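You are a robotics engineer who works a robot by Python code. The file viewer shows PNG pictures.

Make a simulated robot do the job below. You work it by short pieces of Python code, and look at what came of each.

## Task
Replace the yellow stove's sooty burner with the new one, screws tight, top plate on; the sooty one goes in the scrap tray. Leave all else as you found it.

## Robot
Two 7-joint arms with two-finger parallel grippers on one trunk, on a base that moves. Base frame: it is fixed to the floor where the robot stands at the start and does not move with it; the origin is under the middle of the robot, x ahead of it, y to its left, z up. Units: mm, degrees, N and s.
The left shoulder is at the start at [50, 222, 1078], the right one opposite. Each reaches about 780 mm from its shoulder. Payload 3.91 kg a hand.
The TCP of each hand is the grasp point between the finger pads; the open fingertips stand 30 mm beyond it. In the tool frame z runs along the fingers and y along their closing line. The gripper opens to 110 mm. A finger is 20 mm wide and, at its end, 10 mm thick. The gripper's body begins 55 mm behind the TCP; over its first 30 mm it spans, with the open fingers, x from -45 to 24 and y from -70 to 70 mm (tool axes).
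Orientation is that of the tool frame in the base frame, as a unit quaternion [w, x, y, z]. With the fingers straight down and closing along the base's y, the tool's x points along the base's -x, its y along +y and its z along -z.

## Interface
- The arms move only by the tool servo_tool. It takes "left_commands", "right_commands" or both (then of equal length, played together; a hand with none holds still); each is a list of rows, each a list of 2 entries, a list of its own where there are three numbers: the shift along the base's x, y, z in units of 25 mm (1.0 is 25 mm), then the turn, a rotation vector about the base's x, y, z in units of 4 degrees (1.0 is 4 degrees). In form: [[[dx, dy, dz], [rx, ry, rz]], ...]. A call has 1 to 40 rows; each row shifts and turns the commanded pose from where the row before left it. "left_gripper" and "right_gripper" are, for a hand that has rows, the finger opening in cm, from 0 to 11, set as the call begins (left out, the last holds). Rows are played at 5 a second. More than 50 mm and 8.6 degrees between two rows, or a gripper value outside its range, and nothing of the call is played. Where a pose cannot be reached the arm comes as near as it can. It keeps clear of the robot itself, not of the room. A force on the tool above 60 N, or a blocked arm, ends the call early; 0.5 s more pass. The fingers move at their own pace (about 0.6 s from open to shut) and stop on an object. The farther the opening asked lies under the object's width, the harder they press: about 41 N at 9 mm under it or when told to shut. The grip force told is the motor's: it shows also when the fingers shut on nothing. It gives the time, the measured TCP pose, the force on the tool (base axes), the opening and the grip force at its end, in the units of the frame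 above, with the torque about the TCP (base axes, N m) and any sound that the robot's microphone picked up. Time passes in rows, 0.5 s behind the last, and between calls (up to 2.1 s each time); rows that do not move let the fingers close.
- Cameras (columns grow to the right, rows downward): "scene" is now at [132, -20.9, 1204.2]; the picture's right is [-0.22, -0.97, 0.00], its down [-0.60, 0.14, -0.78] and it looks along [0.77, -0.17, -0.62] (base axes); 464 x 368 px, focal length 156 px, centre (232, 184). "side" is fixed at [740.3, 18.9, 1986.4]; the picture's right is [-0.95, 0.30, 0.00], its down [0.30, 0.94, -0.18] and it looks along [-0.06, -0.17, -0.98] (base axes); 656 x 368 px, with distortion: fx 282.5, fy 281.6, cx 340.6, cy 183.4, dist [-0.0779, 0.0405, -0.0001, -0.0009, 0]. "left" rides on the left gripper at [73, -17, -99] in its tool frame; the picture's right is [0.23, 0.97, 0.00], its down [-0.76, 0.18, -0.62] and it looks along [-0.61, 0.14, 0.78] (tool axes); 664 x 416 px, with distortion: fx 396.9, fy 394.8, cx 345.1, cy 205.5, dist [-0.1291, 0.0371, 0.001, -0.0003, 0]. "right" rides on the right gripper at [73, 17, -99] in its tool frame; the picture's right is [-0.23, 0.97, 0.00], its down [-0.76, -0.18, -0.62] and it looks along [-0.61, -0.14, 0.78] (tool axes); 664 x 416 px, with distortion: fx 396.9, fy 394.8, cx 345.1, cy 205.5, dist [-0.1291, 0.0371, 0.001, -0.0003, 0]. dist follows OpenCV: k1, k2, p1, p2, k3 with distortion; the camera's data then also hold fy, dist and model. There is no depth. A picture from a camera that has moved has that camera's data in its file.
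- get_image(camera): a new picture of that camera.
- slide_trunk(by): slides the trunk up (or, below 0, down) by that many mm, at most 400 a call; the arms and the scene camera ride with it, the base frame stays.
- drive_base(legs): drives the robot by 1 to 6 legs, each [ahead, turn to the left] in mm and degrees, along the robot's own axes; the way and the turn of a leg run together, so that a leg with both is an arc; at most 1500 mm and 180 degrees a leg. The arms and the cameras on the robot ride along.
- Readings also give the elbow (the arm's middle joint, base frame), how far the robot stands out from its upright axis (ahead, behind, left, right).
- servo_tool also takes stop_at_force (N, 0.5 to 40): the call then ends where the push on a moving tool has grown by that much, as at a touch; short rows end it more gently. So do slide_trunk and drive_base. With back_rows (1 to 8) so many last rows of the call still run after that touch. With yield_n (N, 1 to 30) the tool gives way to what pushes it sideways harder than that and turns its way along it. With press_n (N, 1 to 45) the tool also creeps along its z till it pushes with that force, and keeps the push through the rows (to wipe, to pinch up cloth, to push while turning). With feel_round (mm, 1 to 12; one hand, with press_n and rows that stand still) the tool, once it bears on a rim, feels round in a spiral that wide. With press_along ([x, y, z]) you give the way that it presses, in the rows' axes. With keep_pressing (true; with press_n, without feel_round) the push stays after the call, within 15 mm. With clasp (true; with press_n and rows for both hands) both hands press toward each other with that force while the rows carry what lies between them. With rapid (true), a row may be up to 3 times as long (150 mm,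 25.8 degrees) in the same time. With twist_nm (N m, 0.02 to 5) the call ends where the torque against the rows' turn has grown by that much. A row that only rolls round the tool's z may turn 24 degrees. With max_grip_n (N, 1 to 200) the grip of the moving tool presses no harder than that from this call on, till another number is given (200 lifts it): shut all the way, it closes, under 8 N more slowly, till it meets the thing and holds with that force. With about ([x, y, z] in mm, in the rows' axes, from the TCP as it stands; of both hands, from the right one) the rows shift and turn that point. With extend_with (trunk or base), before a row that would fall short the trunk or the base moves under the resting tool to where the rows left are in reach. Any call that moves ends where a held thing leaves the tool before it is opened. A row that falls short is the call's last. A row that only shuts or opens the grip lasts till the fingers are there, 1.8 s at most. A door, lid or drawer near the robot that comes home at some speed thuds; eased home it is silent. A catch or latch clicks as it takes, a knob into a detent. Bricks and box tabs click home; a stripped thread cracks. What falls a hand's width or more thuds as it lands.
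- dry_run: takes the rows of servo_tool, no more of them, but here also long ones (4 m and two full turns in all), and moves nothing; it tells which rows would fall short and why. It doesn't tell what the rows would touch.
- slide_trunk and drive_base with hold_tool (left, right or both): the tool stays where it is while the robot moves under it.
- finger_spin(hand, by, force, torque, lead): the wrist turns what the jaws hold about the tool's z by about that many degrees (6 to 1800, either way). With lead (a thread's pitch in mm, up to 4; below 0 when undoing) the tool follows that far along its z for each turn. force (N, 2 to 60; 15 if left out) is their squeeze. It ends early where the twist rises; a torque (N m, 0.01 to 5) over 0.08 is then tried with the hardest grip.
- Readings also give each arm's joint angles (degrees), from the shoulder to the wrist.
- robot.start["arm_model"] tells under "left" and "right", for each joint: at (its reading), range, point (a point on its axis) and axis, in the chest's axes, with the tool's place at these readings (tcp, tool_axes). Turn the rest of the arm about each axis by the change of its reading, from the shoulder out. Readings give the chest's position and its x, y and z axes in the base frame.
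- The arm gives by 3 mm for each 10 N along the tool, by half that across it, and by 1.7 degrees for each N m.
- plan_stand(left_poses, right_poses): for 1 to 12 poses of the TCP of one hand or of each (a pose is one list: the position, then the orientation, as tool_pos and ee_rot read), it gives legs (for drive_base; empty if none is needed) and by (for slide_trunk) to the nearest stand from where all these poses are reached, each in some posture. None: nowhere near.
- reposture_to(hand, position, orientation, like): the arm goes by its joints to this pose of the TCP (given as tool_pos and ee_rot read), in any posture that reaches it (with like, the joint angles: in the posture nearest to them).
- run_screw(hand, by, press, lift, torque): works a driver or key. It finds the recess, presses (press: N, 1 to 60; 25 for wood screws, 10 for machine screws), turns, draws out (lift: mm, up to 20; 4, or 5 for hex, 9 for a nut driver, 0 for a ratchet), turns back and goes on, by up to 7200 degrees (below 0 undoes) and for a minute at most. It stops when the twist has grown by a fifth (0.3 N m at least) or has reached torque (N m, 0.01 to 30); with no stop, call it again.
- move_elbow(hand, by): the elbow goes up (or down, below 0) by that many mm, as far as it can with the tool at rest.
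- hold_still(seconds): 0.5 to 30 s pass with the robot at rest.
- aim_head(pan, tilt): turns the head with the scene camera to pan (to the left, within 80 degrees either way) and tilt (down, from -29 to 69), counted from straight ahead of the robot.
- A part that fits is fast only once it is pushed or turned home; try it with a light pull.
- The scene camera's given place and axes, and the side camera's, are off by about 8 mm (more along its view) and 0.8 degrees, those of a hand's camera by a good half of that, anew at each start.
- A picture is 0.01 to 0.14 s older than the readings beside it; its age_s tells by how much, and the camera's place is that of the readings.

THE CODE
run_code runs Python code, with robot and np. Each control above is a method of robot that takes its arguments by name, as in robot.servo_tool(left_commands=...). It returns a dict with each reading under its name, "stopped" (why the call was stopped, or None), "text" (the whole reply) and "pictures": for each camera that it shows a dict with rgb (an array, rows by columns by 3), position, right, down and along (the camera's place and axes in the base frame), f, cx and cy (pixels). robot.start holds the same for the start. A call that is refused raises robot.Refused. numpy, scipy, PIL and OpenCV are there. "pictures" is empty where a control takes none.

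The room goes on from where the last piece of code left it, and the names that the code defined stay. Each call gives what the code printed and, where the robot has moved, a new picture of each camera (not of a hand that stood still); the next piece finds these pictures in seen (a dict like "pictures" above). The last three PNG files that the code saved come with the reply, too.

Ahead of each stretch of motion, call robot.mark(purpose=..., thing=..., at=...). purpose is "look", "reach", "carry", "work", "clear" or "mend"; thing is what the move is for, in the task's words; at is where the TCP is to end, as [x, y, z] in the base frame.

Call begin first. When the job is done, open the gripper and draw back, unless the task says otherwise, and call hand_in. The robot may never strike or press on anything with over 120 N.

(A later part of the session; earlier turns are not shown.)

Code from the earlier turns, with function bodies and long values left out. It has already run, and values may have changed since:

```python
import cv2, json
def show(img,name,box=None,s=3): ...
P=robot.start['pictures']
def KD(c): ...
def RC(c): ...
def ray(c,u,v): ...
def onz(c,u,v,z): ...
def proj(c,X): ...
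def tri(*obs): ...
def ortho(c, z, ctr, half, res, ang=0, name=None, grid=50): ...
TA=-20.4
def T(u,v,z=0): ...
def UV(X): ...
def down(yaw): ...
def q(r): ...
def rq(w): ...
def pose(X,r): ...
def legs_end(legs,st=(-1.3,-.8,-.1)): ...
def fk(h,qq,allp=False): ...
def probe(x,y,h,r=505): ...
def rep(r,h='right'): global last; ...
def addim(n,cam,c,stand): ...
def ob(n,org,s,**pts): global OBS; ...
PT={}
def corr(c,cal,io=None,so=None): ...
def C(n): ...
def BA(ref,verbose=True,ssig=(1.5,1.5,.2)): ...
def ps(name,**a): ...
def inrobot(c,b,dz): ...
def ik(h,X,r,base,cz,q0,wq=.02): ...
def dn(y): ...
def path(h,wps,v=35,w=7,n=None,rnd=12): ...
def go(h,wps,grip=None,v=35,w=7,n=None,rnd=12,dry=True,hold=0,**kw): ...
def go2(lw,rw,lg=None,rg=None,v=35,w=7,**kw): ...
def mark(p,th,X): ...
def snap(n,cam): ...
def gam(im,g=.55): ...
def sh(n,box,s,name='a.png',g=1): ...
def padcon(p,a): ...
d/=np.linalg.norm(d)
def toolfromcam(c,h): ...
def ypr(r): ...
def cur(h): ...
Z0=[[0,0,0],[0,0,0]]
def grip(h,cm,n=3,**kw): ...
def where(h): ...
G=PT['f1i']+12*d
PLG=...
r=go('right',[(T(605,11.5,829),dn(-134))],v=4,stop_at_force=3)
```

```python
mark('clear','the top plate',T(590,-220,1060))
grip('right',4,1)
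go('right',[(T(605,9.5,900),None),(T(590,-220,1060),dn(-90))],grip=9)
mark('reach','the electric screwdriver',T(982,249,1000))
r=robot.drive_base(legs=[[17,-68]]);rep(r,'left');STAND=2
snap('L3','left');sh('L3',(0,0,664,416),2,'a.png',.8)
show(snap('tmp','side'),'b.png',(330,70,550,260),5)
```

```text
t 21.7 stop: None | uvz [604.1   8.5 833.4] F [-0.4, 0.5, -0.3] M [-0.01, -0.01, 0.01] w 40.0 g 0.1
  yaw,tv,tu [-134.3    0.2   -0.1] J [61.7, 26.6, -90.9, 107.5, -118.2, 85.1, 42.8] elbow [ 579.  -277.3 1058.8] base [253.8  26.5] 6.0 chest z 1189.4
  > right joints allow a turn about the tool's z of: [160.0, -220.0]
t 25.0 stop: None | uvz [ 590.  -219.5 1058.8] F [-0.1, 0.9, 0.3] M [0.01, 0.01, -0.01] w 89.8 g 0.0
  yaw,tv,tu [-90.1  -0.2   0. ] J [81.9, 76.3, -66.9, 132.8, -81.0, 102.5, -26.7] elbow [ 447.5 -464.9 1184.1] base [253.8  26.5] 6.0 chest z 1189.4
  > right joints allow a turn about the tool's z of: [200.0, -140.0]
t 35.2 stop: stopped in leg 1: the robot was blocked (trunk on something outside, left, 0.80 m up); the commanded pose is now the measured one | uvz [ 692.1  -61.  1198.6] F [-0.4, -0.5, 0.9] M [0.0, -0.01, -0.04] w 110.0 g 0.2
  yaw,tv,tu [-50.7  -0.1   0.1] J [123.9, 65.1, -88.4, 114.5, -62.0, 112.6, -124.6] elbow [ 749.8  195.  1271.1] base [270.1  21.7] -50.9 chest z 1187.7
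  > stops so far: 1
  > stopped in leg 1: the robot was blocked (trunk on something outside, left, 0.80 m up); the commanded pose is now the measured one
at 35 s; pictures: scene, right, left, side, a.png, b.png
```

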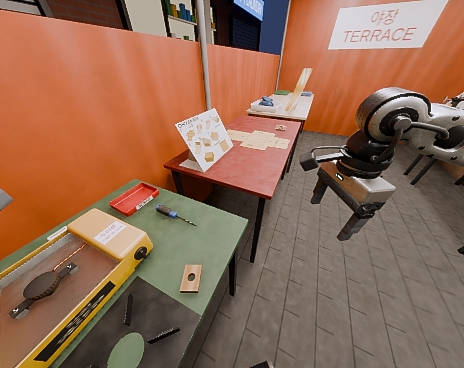

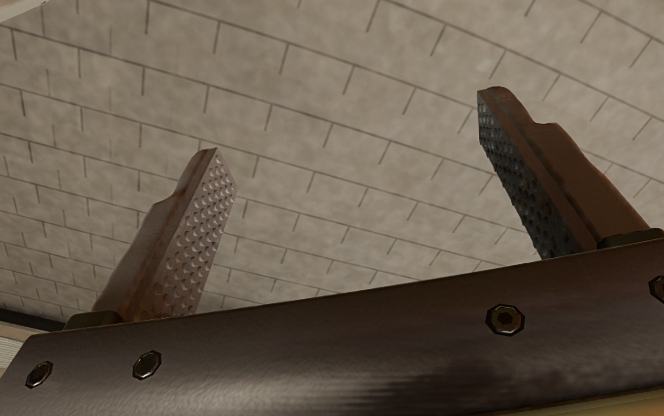

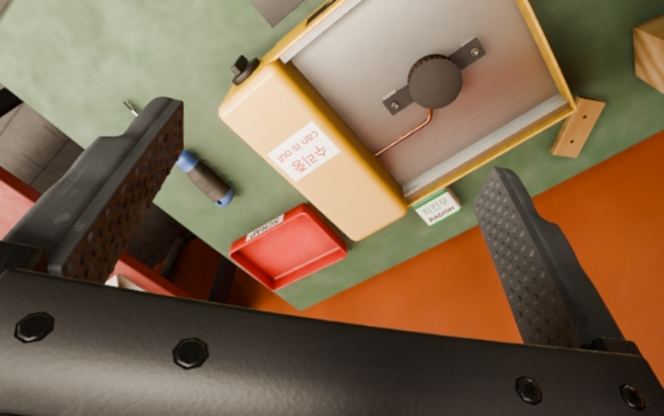

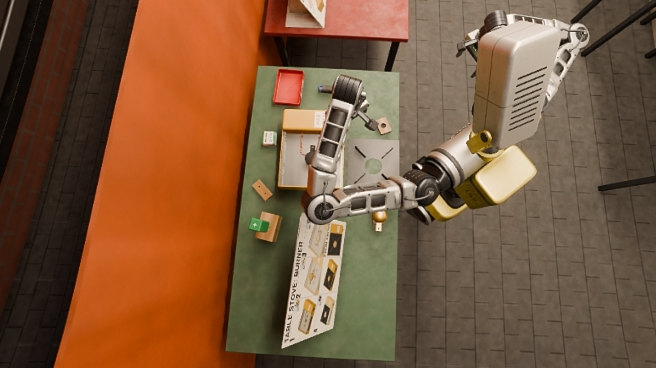

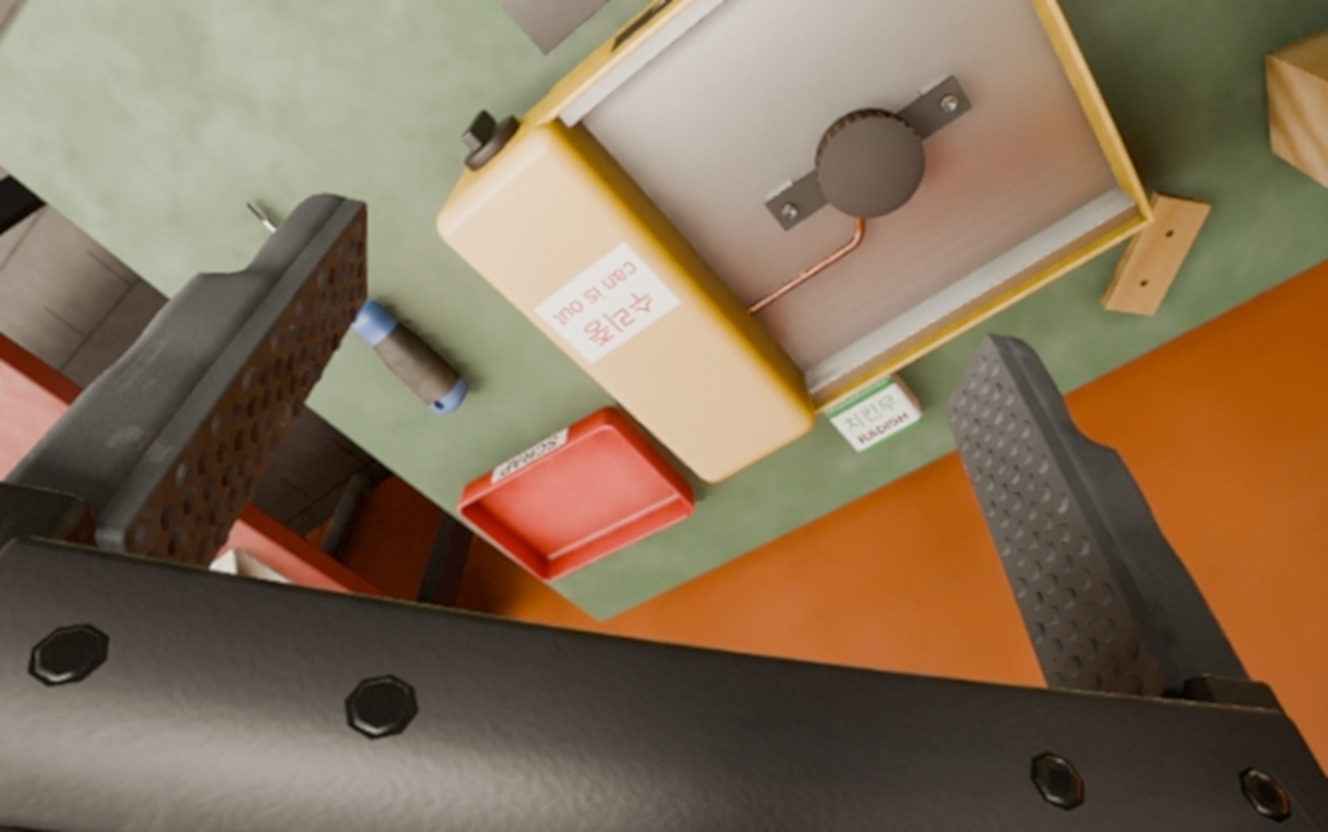

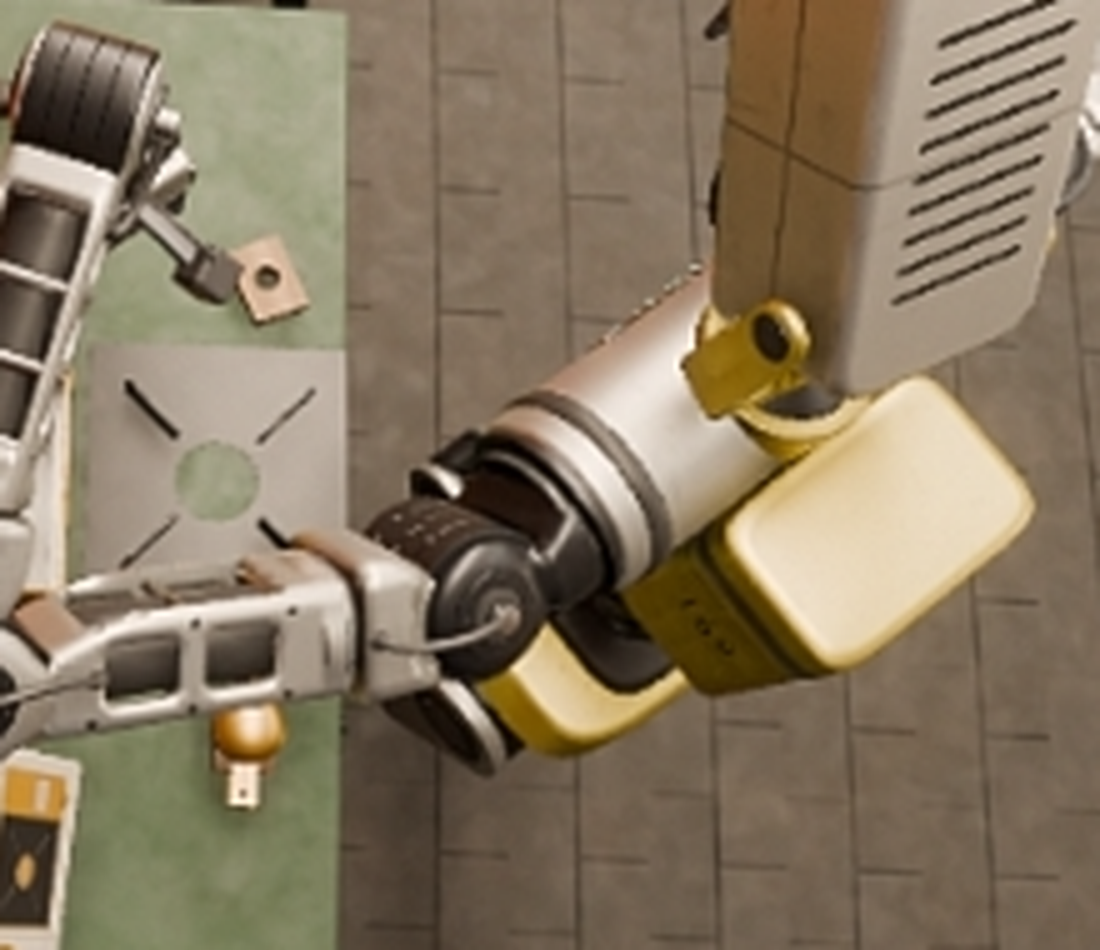

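```python
D2=snap('D2','side').astype(np.float32).mean(2);D0=P['side']['rgb'].astype(np.float32).mean(2)
def shift(a,b,box):
    x0,y0,x1,y1=box;w=cv2.createHanningWindow((x1-x0,y1-y0),cv2.CV_32F)
    return np.round(cv2.phaseCorrelate(a[y0:y1,x0:x1].copy(),b[y0:y1,x0:x1].copy(),w)[0],2).tolist()
for n,bx in dict(cornerL=(376,336,416,368),tray=(266,60,314,108),stand=(240,204,288,252),card=(280,280,336,344)).items():print(n,shift(D0,D2,bx))
ob('L3',(0,0),2,lNR=(536,308),lNL=(624,242),lFL=(682,302),lFR=(591,364),hA=(1169,233),hB=(1143,283),tip=(248,202,1),rFL=(1153,220,1),hh=(441,405),sb2=(1104,308,.7),tNR=(459,512,1.5),tNL=(607,421,1.5),tFL=(694,511,1.5),tFR=(547,582,1.5))
BA(1,['hA','hB','rFL','dtop','sh','tNR','tNL','tFL','tFR','lNL','cbr'])
print('plate corner',UV(onz(C('L3'),273,27,801)),'screws',UV(onz(C('L3'),475,52,862)),UV(onz(C('L3'),394.5,105.5,862)))
sh('L3',(370,25,500,130),9,'a.png',.8)
```

```text
cornerL [0.1, -0.05]
tray [-0.05, 0.03]
stand [-0.09, 0.04]
card [0.0, -0.02]
left [ 0.9  -5.23  4.63  0.51 -0.36  0.28] +- [0.57 0.65 1.88 0.14 0.13 0.11]
right [ 0.41 -0.26  8.98  0.22  0.61 -0.22] +- [0.69 0.71 1.73 0.18 0.17 0.14]
scene [ 2.01  2.46  9.69 -0.17 -0.79 -0.63] +- [2.29 2.61 1.97 0.25 0.21 0.16]
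side [-2.14 -3.29 -0.87 -0.19  0.04  0.02] +- [4.89 4.38 3.91 0.22 0.25 0.19]
{0: array([-0.92, -0.03, -0.07]), 2: array([-0.46, -0.02, -0.11])}
cbr [670.9 212.4 800.5] +- [1.2 1.  2.4]
dtop [ 982.8  247.7 1025.1] +- [2.9 1.8 3.6]
hA [1017.7  107.2  808.5] +- [3.2 1.4 4.3]
hB [1046.7   78.9  807.7] +- [3.  1.6 3.9]
lNL [ 769.8 -165.2  895.1] +- [0.8 1.  2. ]
rFL [952.1  85.8 872.6] +- [3.4 1.5 4.2]
sh [978.  245.2 872. ] +- [11.   1.7 10.5]
tFL [1019.6 -305.   827.6] +- [4.7 7.3 8.7]
tFR [1016.8 -474.6  823.4] +- [3.9 9.2 8.7]
tNL [ 898.7 -296.7  831.7] +- [2.8 3.  4.6]
tNR [ 897.5 -463.3  830.2] +- [2.9 4.7 5.1]
big [('D', 'tFL', [0.3, -1.4]), ('L0', 'TNL', [-1.4, 0.4]), ('L1', 'f2it', [-0.7, 1.0]), ('L1', 'f3om', [-0.2, 1.2]), ('R0', 'TNR', [-0.9, 1.9]), ('R1', 'tNL', [0.7, -1.1]), ('R2', 'f1o', [-1.4, 0.0])]
plate corner [ 678.5 -157.3  801. ] screws [823.3  16.6 862. ] [824.3 -88.9 862. ]
at 35 s; pictures: a.png
```

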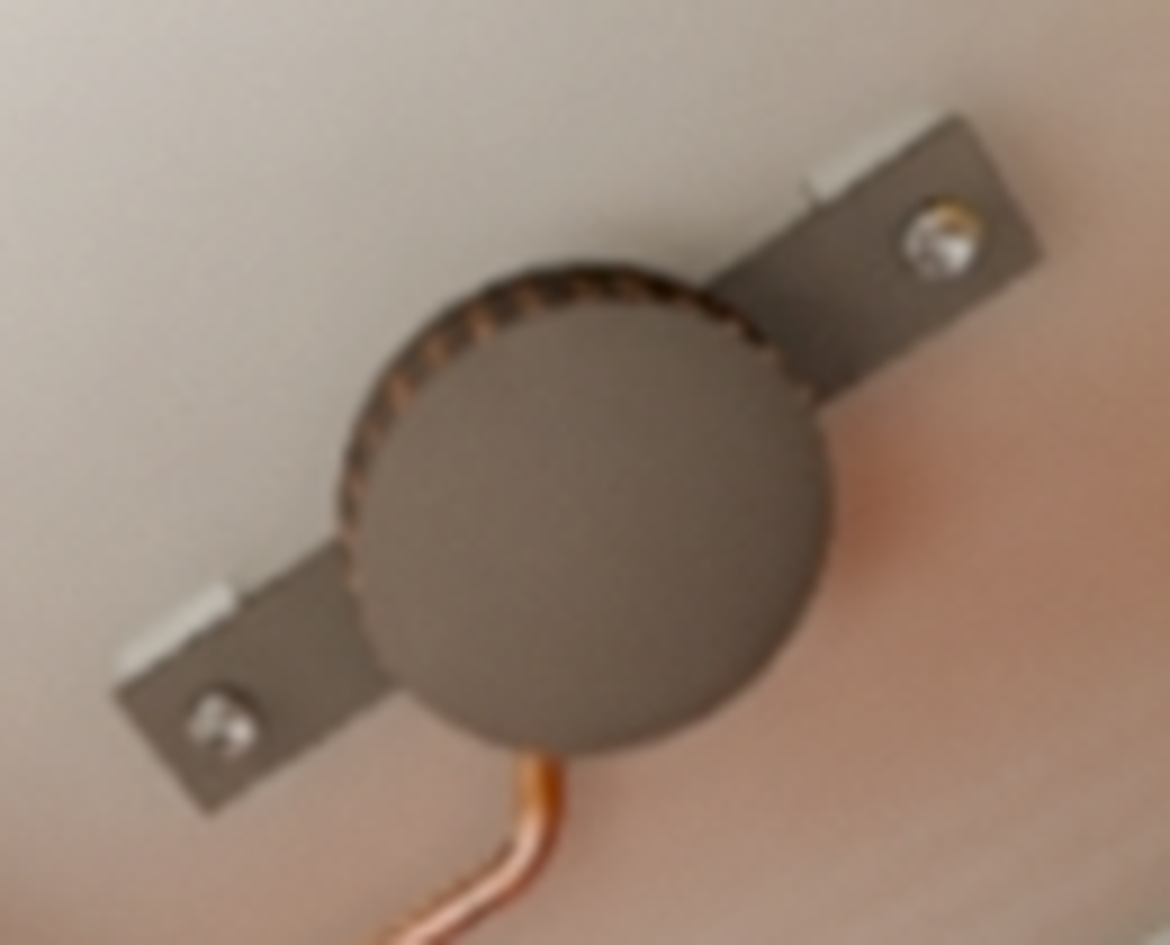

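```python
ob('L3',(370,25),9,sL=(941,243,.7),sR=(221,727,.7),eL1=(958,110),eL2=(1047,259),eR1=(109,692),eR2=(209,817))
mark('mend','room between the robot and the table',T(630,-155,1198))
r=robot.drive_base(legs=[[-12,0],[-14,-16]],stop_at_force=10);rep(r,'left');STAND=3
snap('L4','left');sh('L4',(0,0,664,416),2,'a.png',.8)
sh('L1',(325,190,435,340),7,'b.png',.8);sh('D',(240,204,290,250),20,'c.png')
```

```text
t 38.5 stop: None | uvz [ 638.3 -155.2 1198.4] F [-1.2, -1.1, 0.7] M [-0.01, 0.0, 0.01] w 110.0 g 0.2
  yaw,tv,tu [-66.8   0.   -0. ] J [123.9, 65.1, -88.4, 114.5, -62.0, 112.6, -124.6] elbow [ 763.1   77.8 1269.6] base [253.2  43.7] -66.9 chest z 1186.9
  > stops so far: 1
at 39 s; pictures: scene, right, left, side, a.png, b.png, c.png
```

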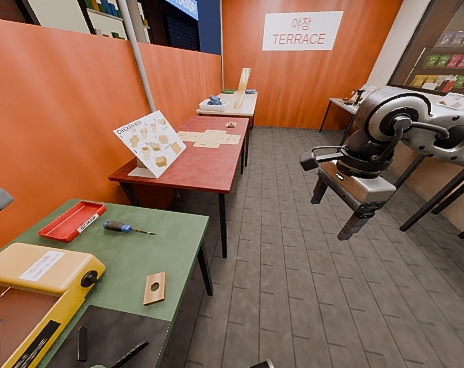

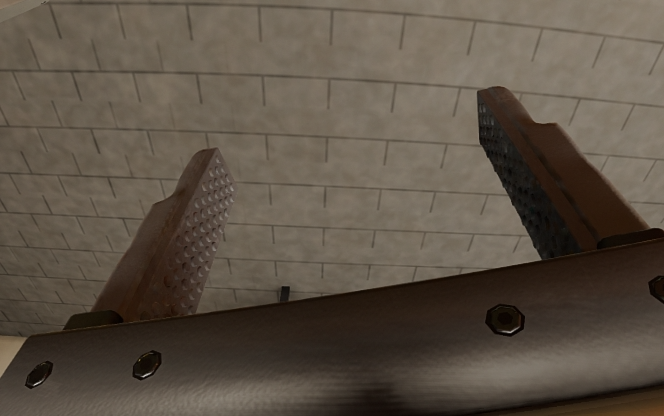

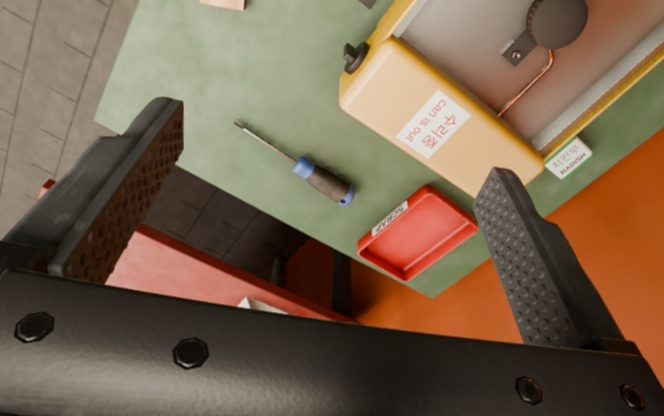

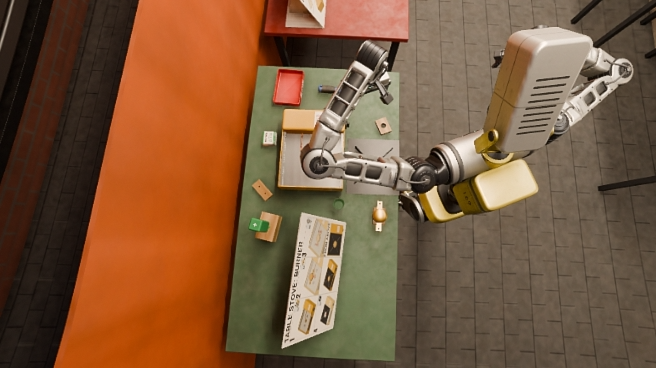

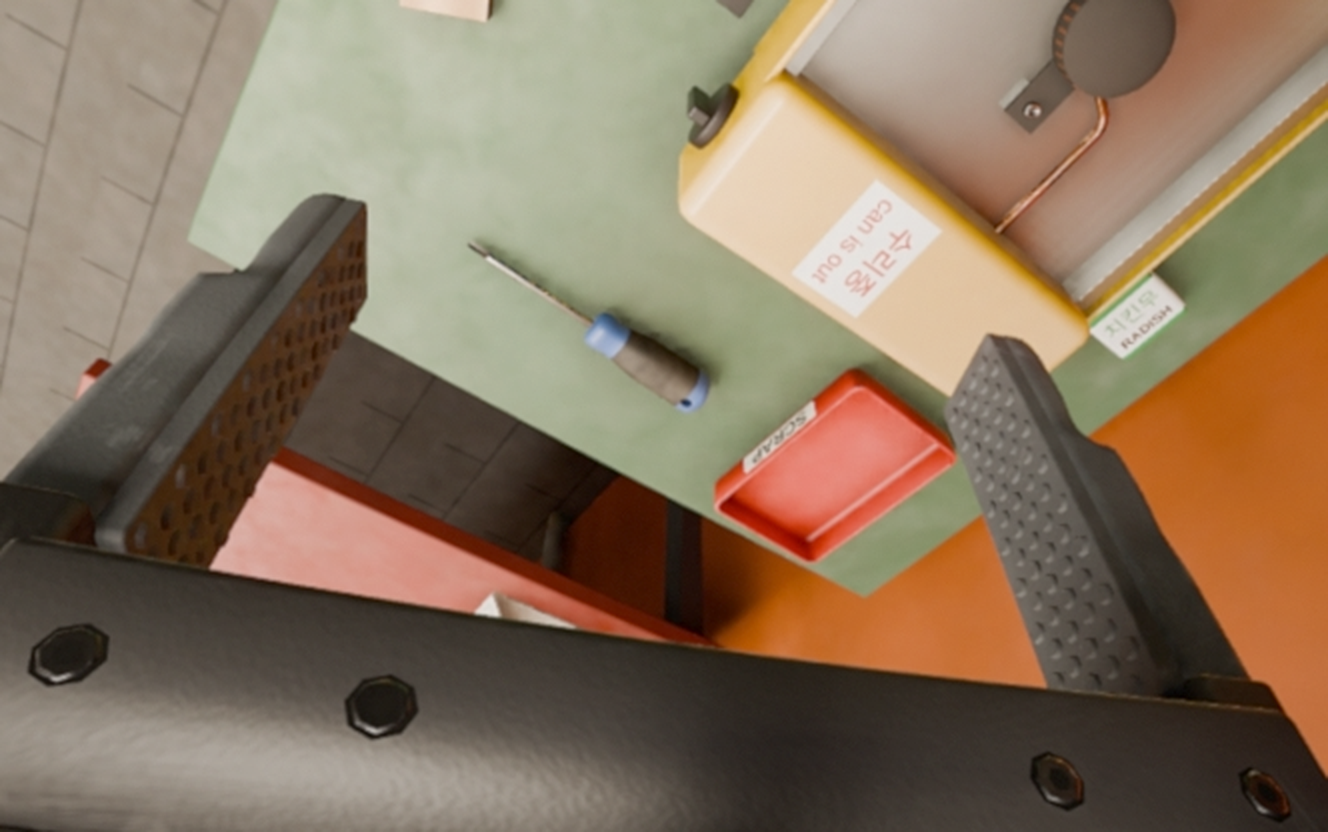

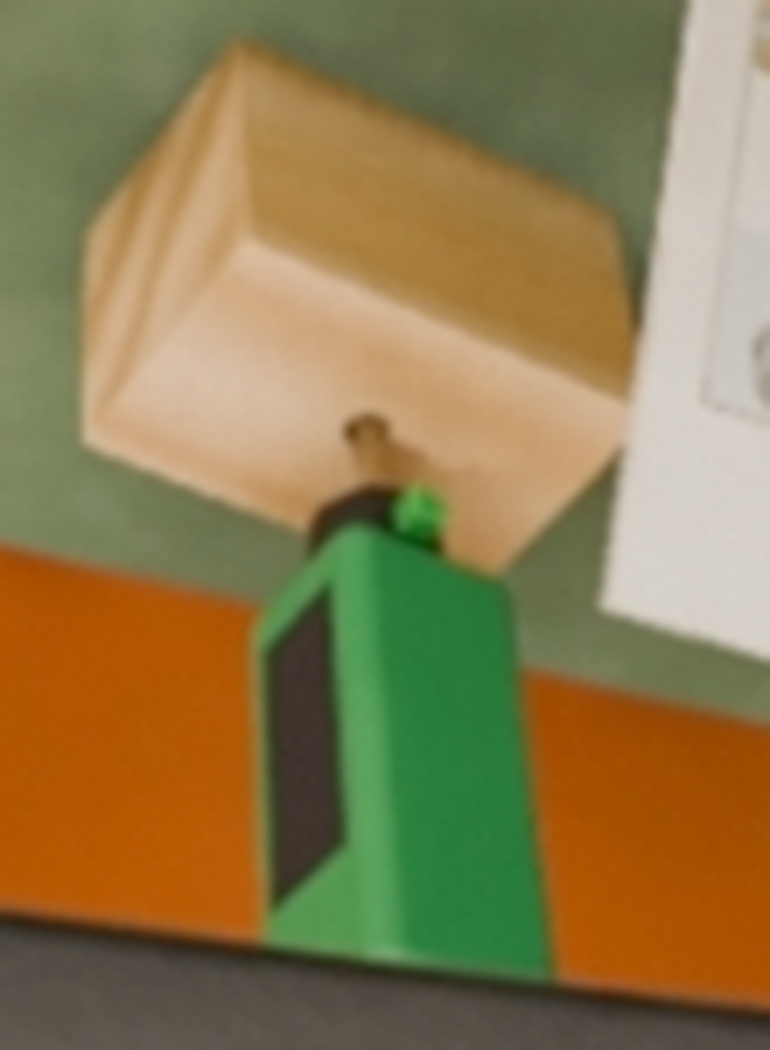

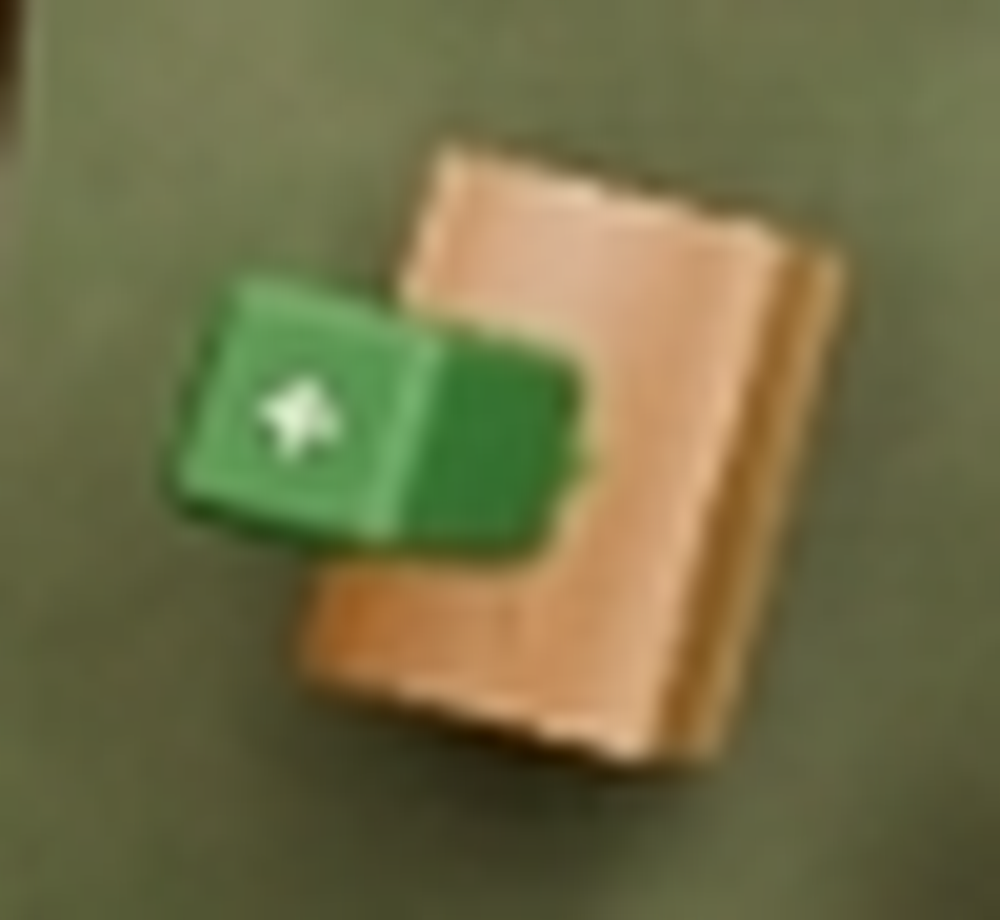

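```python
ob('L4',(0,0),2,lNR=(792,272),lNL=(876,179),lFL=(943,232),lFR=(856,318),tip=(468,243),hh=(686,405),sR=(1032,111,.7),eR1=(1003,109),eR2=(1029,135),TNR=(188,241,1),tNR=(715,507,1.5),tNL=(860,385,1.5),tFR=(812,564,1.5))
ob('L1',(325,190),7,sh=(367,433),stNR=(253,238),stFR=(84,440),stNRb=(241,38,.7))
ob('D',(240,204),20,stNR=(785,235,.7),stFR=(443,146,.7),dtop=(298,417,.3),stNRb=(843,250,1))
ob('S1',(135,140),12,stNR=(457,597),stFR=(515,482),stNRb=(503,733))
ob('L3',(0,0),2,stNRb=(1267,55,.7))
mark('reach','the electric screwdriver',T(983,248,995))
go('left',[(T(805,10,1135),dn(5))],grip=8)
snap('L5','left')
go('left',[(T(983,247,1085),dn(78))])
snap('L6','left');where('left')
sh('L5',(0,0,664,416),2,'a.png',.8);sh('L6',(0,0,664,416),2,'b.png',.8)
```

```text
Traceback (most recent call last):
  File "code25", line 8, in <module>
    go('left',[(T(805,10,1135),dn(5))],grip=8)
    ~~^^^^^^^^^^^^^^^^^^^^^^^^^^^^^^^^^^^^^^^^
  File "code14", line 21, in go
    if 'every row' not in t: raise RuntimeError(t)
                             ^^^^^^^^^^^^^^^^^^^^^
RuntimeError: left hand would fall short: row 7, 8, 9, 10, 11, 12, 13 (row 7: joint 1, 6 at its end (1 is at the shoulder); short by 15.0 mm and 4.0 degrees; another posture of the arm reaches the last pose; with extend_with the robot looks for a place from which the rows are in reach)
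at 39 s; pictures: scene, side
```

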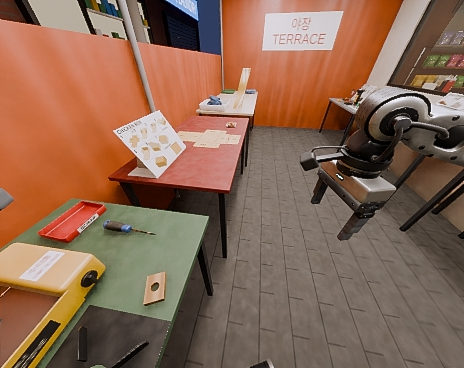

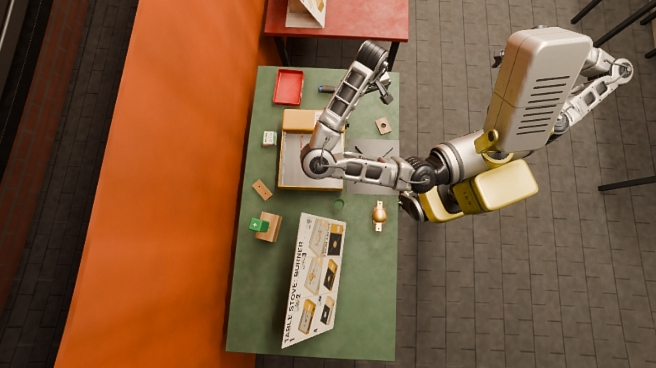

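```python
def dry(h,wps,v=45,w=15,n=None):
    rows=path(h,wps,v,w,n)
    if len(rows)>40: rows=path(h,wps,v,w,40)
    return len(rows),robot.dry_run(**{h+'_commands':rows})['text']
for p in((805,10,1100),(805,10,1075),(830,-10,1090),(810,-30,1080),(850,0,1100)):
    print(p,dry('left',[(T(*p),dn(5))]),dry('left',[(T(*p),dn(5)),(T(983,247,1085),dn(78)),(T(983,247,995),dn(78))]))
```

```text
(805, 10, 1100) (8, 'left hand would fall short: row 5, 6, 7, 8 (row 5: joint 1, 6 at its end (1 is at the shoulder); short by 42.0 mm and 12.0 degrees; another posture of the arm reaches the last pose; with extend_with the robot looks for a place from which the rows are in reach)') (17, 'left hand would fall short: row 5, 6, 7, 8, 9, 10, 11, 12, 13, 14, 15, 16, 17 (row 5: joint 1, 6 at its end (1 is at the shoulder); short by 44.0 mm and 12.0 degrees; another posture of the arm reaches the last pose; with extend_with the robot looks for a place from which the rows are in reach)')
(805, 10, 1075) (8, 'every row is in reach') (17, 'every row is in reach')
(830, -10, 1090) (8, 'left hand would fall short: row 5, 6, 7, 8 (row 5: joint 6 at its end (1 is at the shoulder); short by 30.0 mm and 8.0 degrees; another posture of the arm reaches the last pose; with extend_with the robot looks for a place from which the rows are in reach)') (17, 'left hand would fall short: row 5, 6, 7, 8, 9, 10, 11, 12, 13, 14, 15, 16, 17 (row 5: joint 6 at its end (1 is at the shoulder); short by 30.0 mm and 8.0 degrees; another posture of the arm reaches the last pose; with extend_with the robot looks for a place from which the rows are in reach)')
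(810, -30, 1080) (8, 'every row is in reach') (17, 'every row is in reach')
(850, 0, 1100) (9, 'left hand would fall short: row 5, 6, 7, 8, 9 (row 5: joint 1, 6 at its end (1 is at the shoulder); short by 18.0 mm and 4.0 degrees; another posture of the arm reaches the last pose; with extend_with the robot looks for a place from which the rows are in reach)') (17, 'left hand would fall short: row 5, 6, 7, 8, 9, 10, 11, 12, 13, 14, 15, 16, 17 (row 5: joint 1, 6 at its end (1 is at the shoulder); short by 30.0 mm and 8.0 degrees; another posture of the arm reaches the last pose; with extend_with the robot looks for a place from which the rows are in reach)')
at 39 s; pictures: scene, side
```

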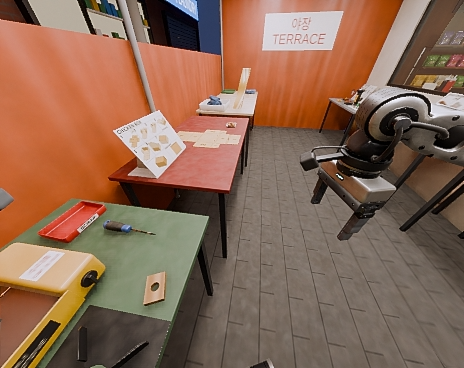

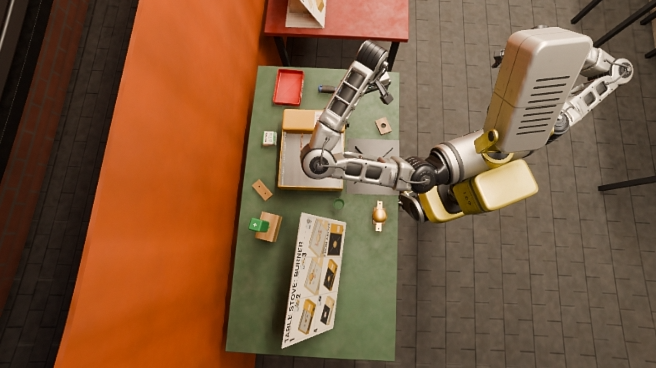

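```python
go('left',[(T(700,-115,1085),dn(-35)),(T(810,0,1060),dn(5))],grip=8,rnd=25)
snap('L5','left');where('left')
sh('L5',(0,0,664,416),2,'a.png',.8)
```

```text
t 41.6 stop: None | uvz [ 808.9    1.8 1059.4] F [0.7, 0.3, -0.4] M [0.01, -0.01, 0.0] w 80.1 g 0.0
  yaw,tv,tu [5.1 0.2 0.1] J [108.3, 108.0, -91.2, 114.8, -88.1, 107.1, -100.7] elbow [ 713.   259.8 1165.8] base [253.2  43.7] -66.9 chest z 1186.5
  > left joints allow a turn about the tool's z of: [70.0, -270.0]
  > stops so far: 1
  at [ 808.99   -0.14 1059.58] [ 5.09  0.23 -0.11]
at 42 s; pictures: scene, left, side, a.png
```

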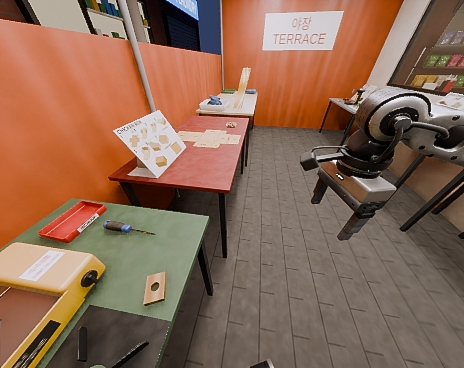

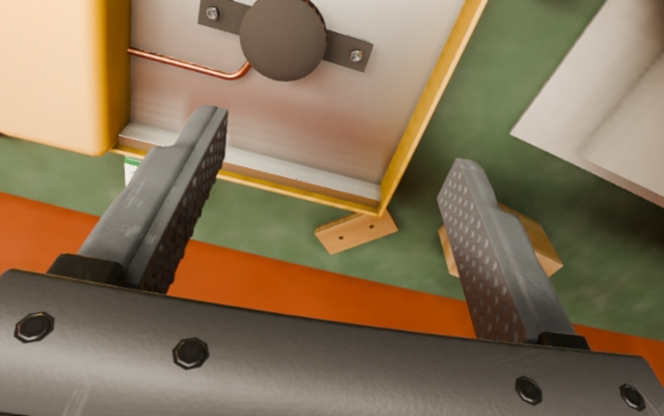

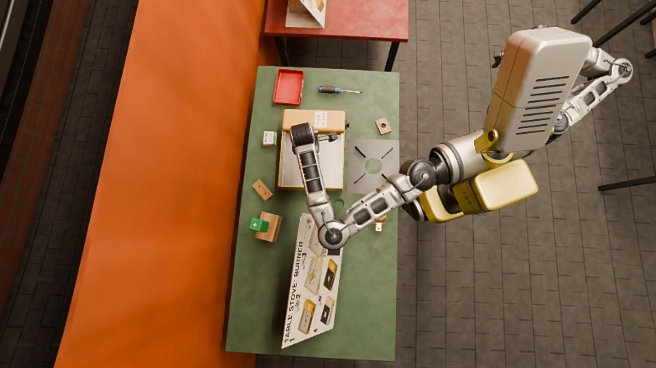

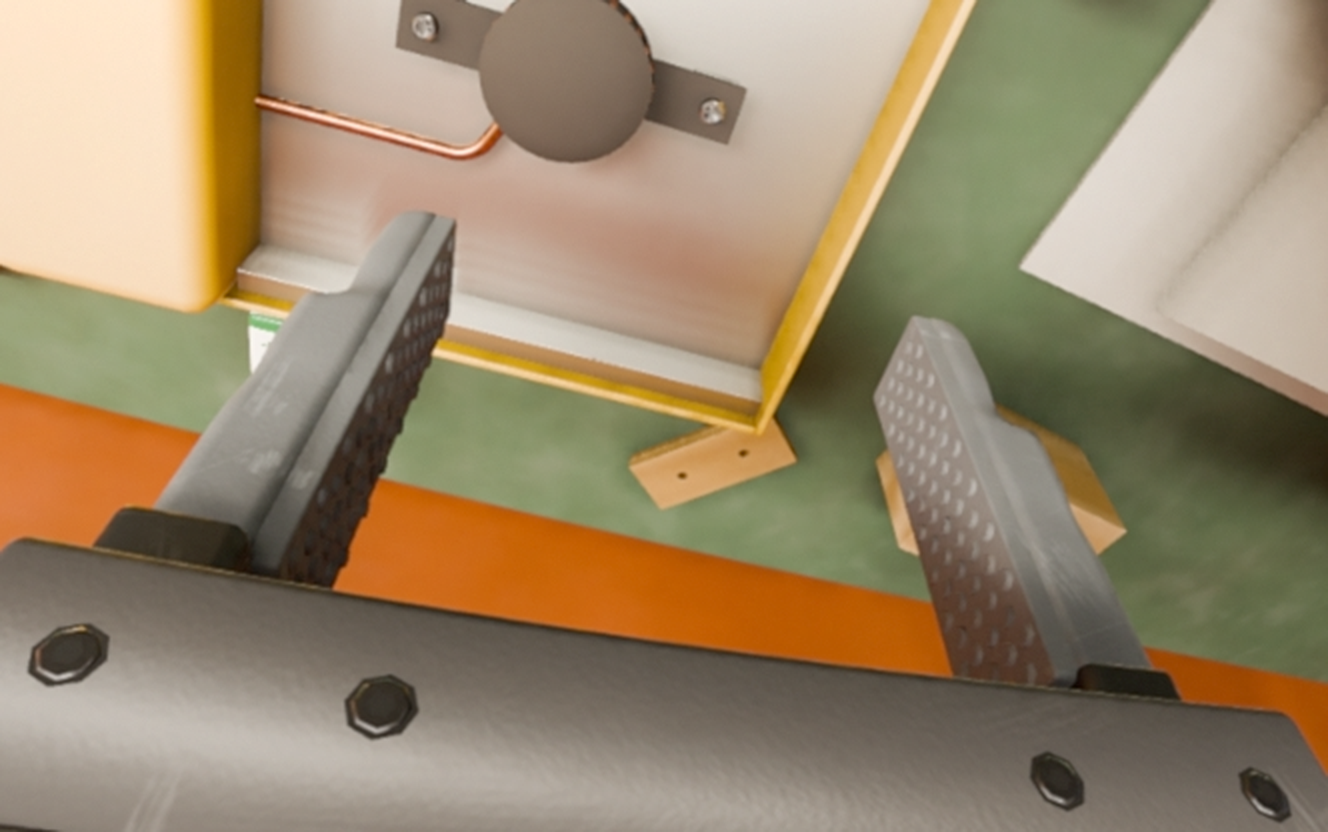

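```python
ob('L5',(0,0),2,hA=(743,453.5),hB=(682,476),sb2=(629,467,.7),rFL=(762,435,1),cb=(1018,267))
go('left',[(T(930,95,1085),dn(42)),(T(983,247,1085),dn(78))],rnd=25)
snap('L6','left');where('left')
sh('L6',(0,0,664,416),2,'a.png',.8);sh('L5',(185,0,385,95),7,'b.png',.8)
```

```text
t 44.5 stop: None | uvz [ 982.5  248.2 1084.8] F [0.2, 0.6, 0.4] M [-0.01, 0.04, -0.03] w 80.1 g 0.2
  yaw,tv,tu [77.9 -0.1 -0.1] J [76.4, 112.2, -66.9, 54.7, -91.9, 101.3, -91.7] elbow [ 699.8  278.1 1217.5] base [253.2  43.7] -66.9 chest z 1186.6
  > left joints allow a turn about the tool's z of: [80.0, -260.0]
  > stops so far: 1
  at [ 983.53  247.13 1083.4 ] [77.97 -0.19 -0.08]
at 44 s; pictures: scene, left, side, a.png, b.png
```

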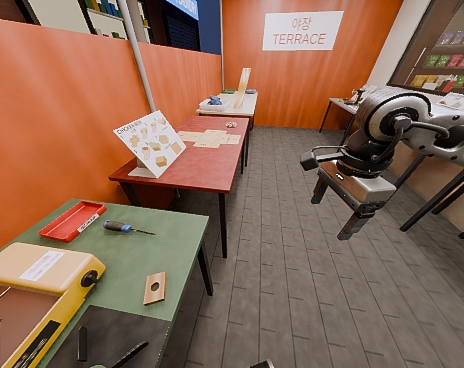

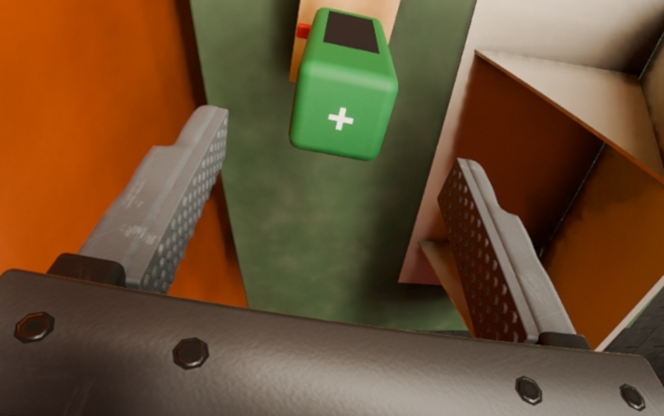

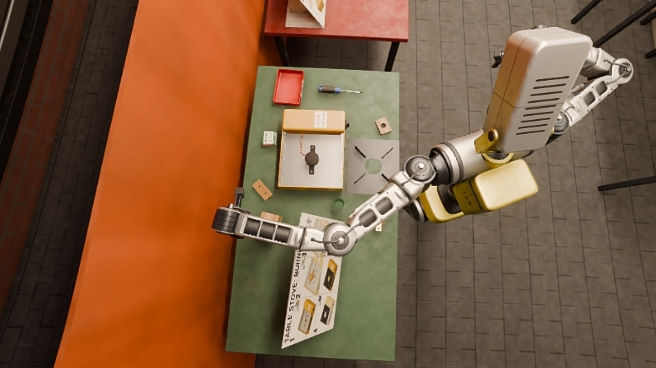

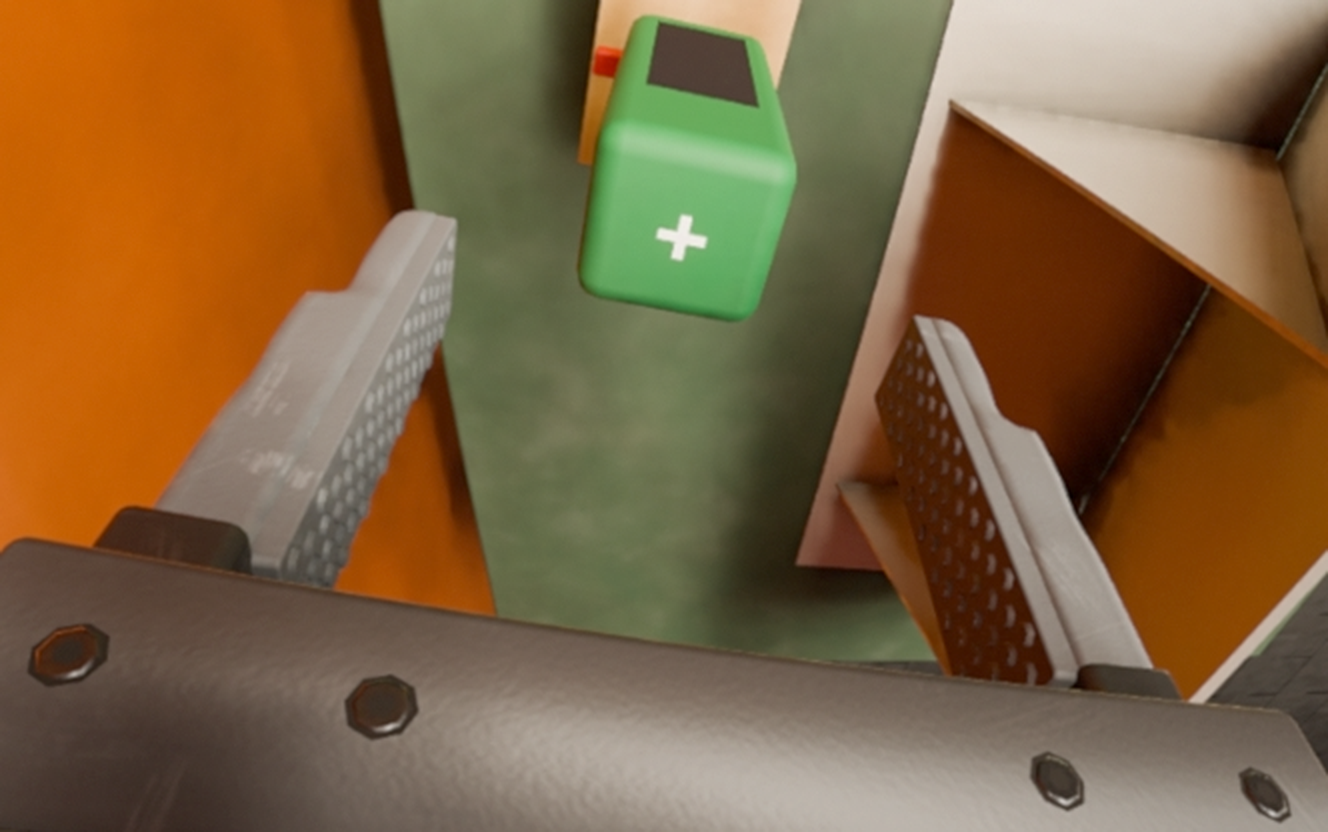

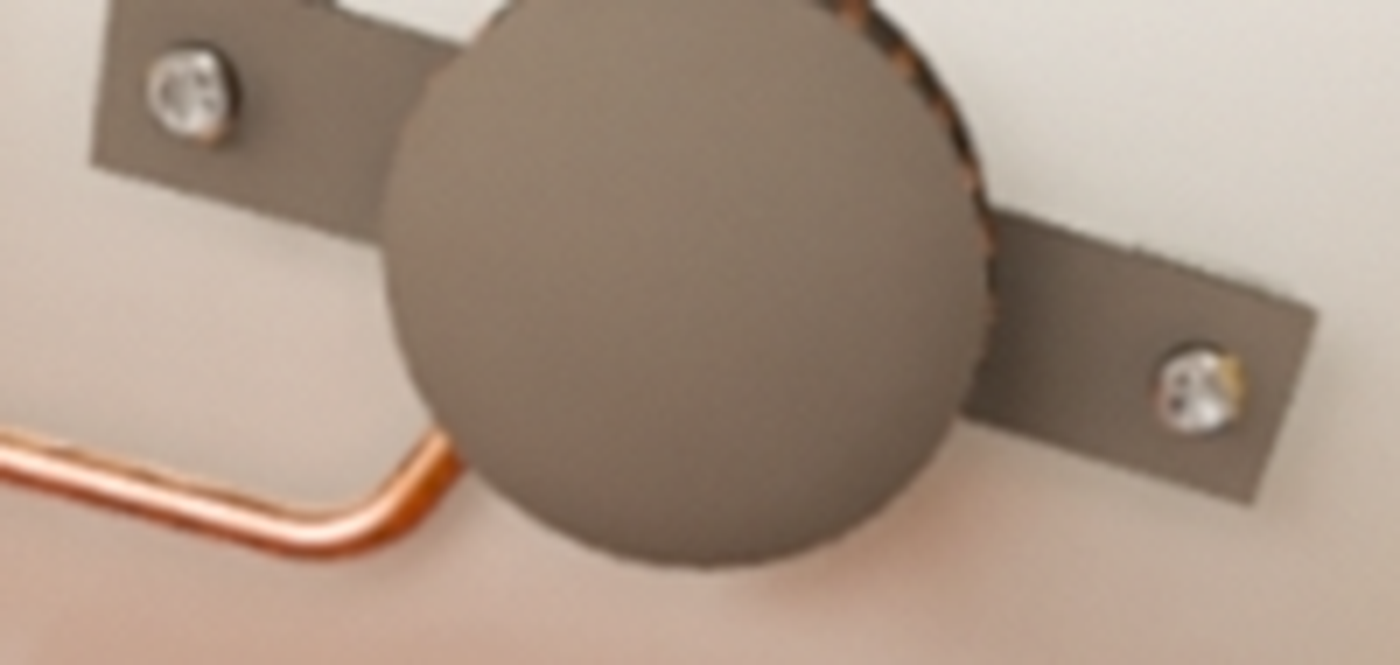

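```python
ob('L5',(185,0),7,sR=(186,92,.7),sL=(1196,393,.7),eL1=(1321,312),eL2=(1252,507),eR2=(88,164))
ob('L6',(0,0),2,dtop=(681.5,237.5),pad1=(659,22),pad2=(744,39),pad3=(759,107),pad4=(646,83),stFL=(578,163,.7))
ob('L1',(325,190),7,pad2=(330,583,.7),pad1=(266,655,.7),pad3=(344,843,.7),pad4=(274,912,.7))
ob('D',(240,204),20,stFL=(295,675,.7),stNL=(640,765,.7))
ob('L5',(0,0),2,stNL=(1127,531,.7))
BA(3,['hA','hB','dtop','sh','pad1','pad2','pad3','pad4','stFL','stNL','stNR','stFR','stNRb','sL','sR','eL1','eL2','eR1','eR2'],ssig=(.5,.5,.07))
for z in(895,900,905,910):print(z,'red end',UV(onz(C('L6'),298,31,z+4)),'green end',UV(onz(C('L1'),325+428/7,190+503/7,z)))
print('wall foot',[UV(onz(C('L6'),*p,800)) for p in((190,0),(206,100),(248,306))])
sh('L6',(270,0,420,170),6,'a.png',.8)
ortho(C('L6'),PT['dtop'][2],PT['dtop'],40,.1,TA+78,'b.png',10);
```

```text
left [ 1.22 -5.24  6.31  0.44 -0.25  0.31] +- [0.51 0.6  1.04 0.11 0.09 0.08]
right [ 0.71 -0.55 10.38  0.3   0.68 -0.21] +- [0.62 0.68 1.13 0.17 0.14 0.11]
scene [ 1.42  1.72 11.31 -0.05 -0.89 -0.52] +- [2.08 2.4  1.31 0.22 0.18 0.13]
side [-2.38 -2.41  0.98 -0.25  0.06  0.04] +- [4.57 4.14 2.67 0.21 0.24 0.15]
{0: array([-0.23, -0.22, -0.04]), 1: array([ 0.24, -0.02,  0.02]), 2: array([-0.12, -0.23, -0.06])}
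dtop [ 983.9  247.5 1022.6] +- [0.6 1.  2. ]
eL1 [810.2  24.3 861.6] +- [1.5 0.5 4.4]
eL2 [831.2  24.5 864.5] +- [2.  0.5 5.1]
eR1 [811.7 -98.2 862.5] +- [1.8 1.2 4.4]
eR2 [833.4 -98.2 864.1] +- [0.9 0.9 2.7]
hA [1019.2  106.4  806.5] +- [2.4 0.8 3.2]
hB [1047.7   78.2  806.3] +- [2.3 0.9 2.9]
pad1 [992.1 224.1 929.4] +- [0.7 0.6 2.1]
pad2 [967.1 228.2 929.4] +- [0.6 0.6 2. ]
pad3 [967.1 228.6 992.8] +- [0.5 0.7 1.7]
pad4 [992.8 224.2 991.8] +- [0.6 0.7 1.9]
sL [820.9  14.6 866.7] +- [2.3 0.6 6.3]
sR [822.2 -88.7 868.1] +- [1.  1.  3.1]
sh [983.2 247.3 866.5] +- [10.7  1.4 10.1]
stFL [1026.8  293.4  865.1] +- [2.1 2.4 7.5]
stFR [1006.8  189.   866.5] +- [3.6 0.9 3.9]
stNL [958.  307.1 865.4] +- [2.7 2.  3. ]
stNR [937.1 201.8 867.5] +- [3.3 0.9 4. ]
stNRb [939.6 201.5 797.1] +- [3.6 1.  4.8]
big [('D', 'tFL', [0.3, -1.4]), ('L0', 'TNL', [-1.3, 0.3]), ('R0', 'TNR', [-3.7, 3.0]), ('R2', 'f1o', [-1.4, -0.0])]
895 red end [1014.2  244.   899. ] green end [972.2 254.6 895. ]
900 red end [1013.6  242.7  904. ] green end [967.3 252.1 900. ]
905 red end [1013.1  241.4  909. ] green end [962.5 249.6 905. ]
910 red end [1012.5  240.1  914. ] green end [957.7 247.  910. ]
wall foot [array([1120.7,  242.6,  800. ]), array([1122.1,  339.6,  800. ]), array([1122.2,  681.1,  800. ])]
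at 44 s; pictures: a.png, b.png
```

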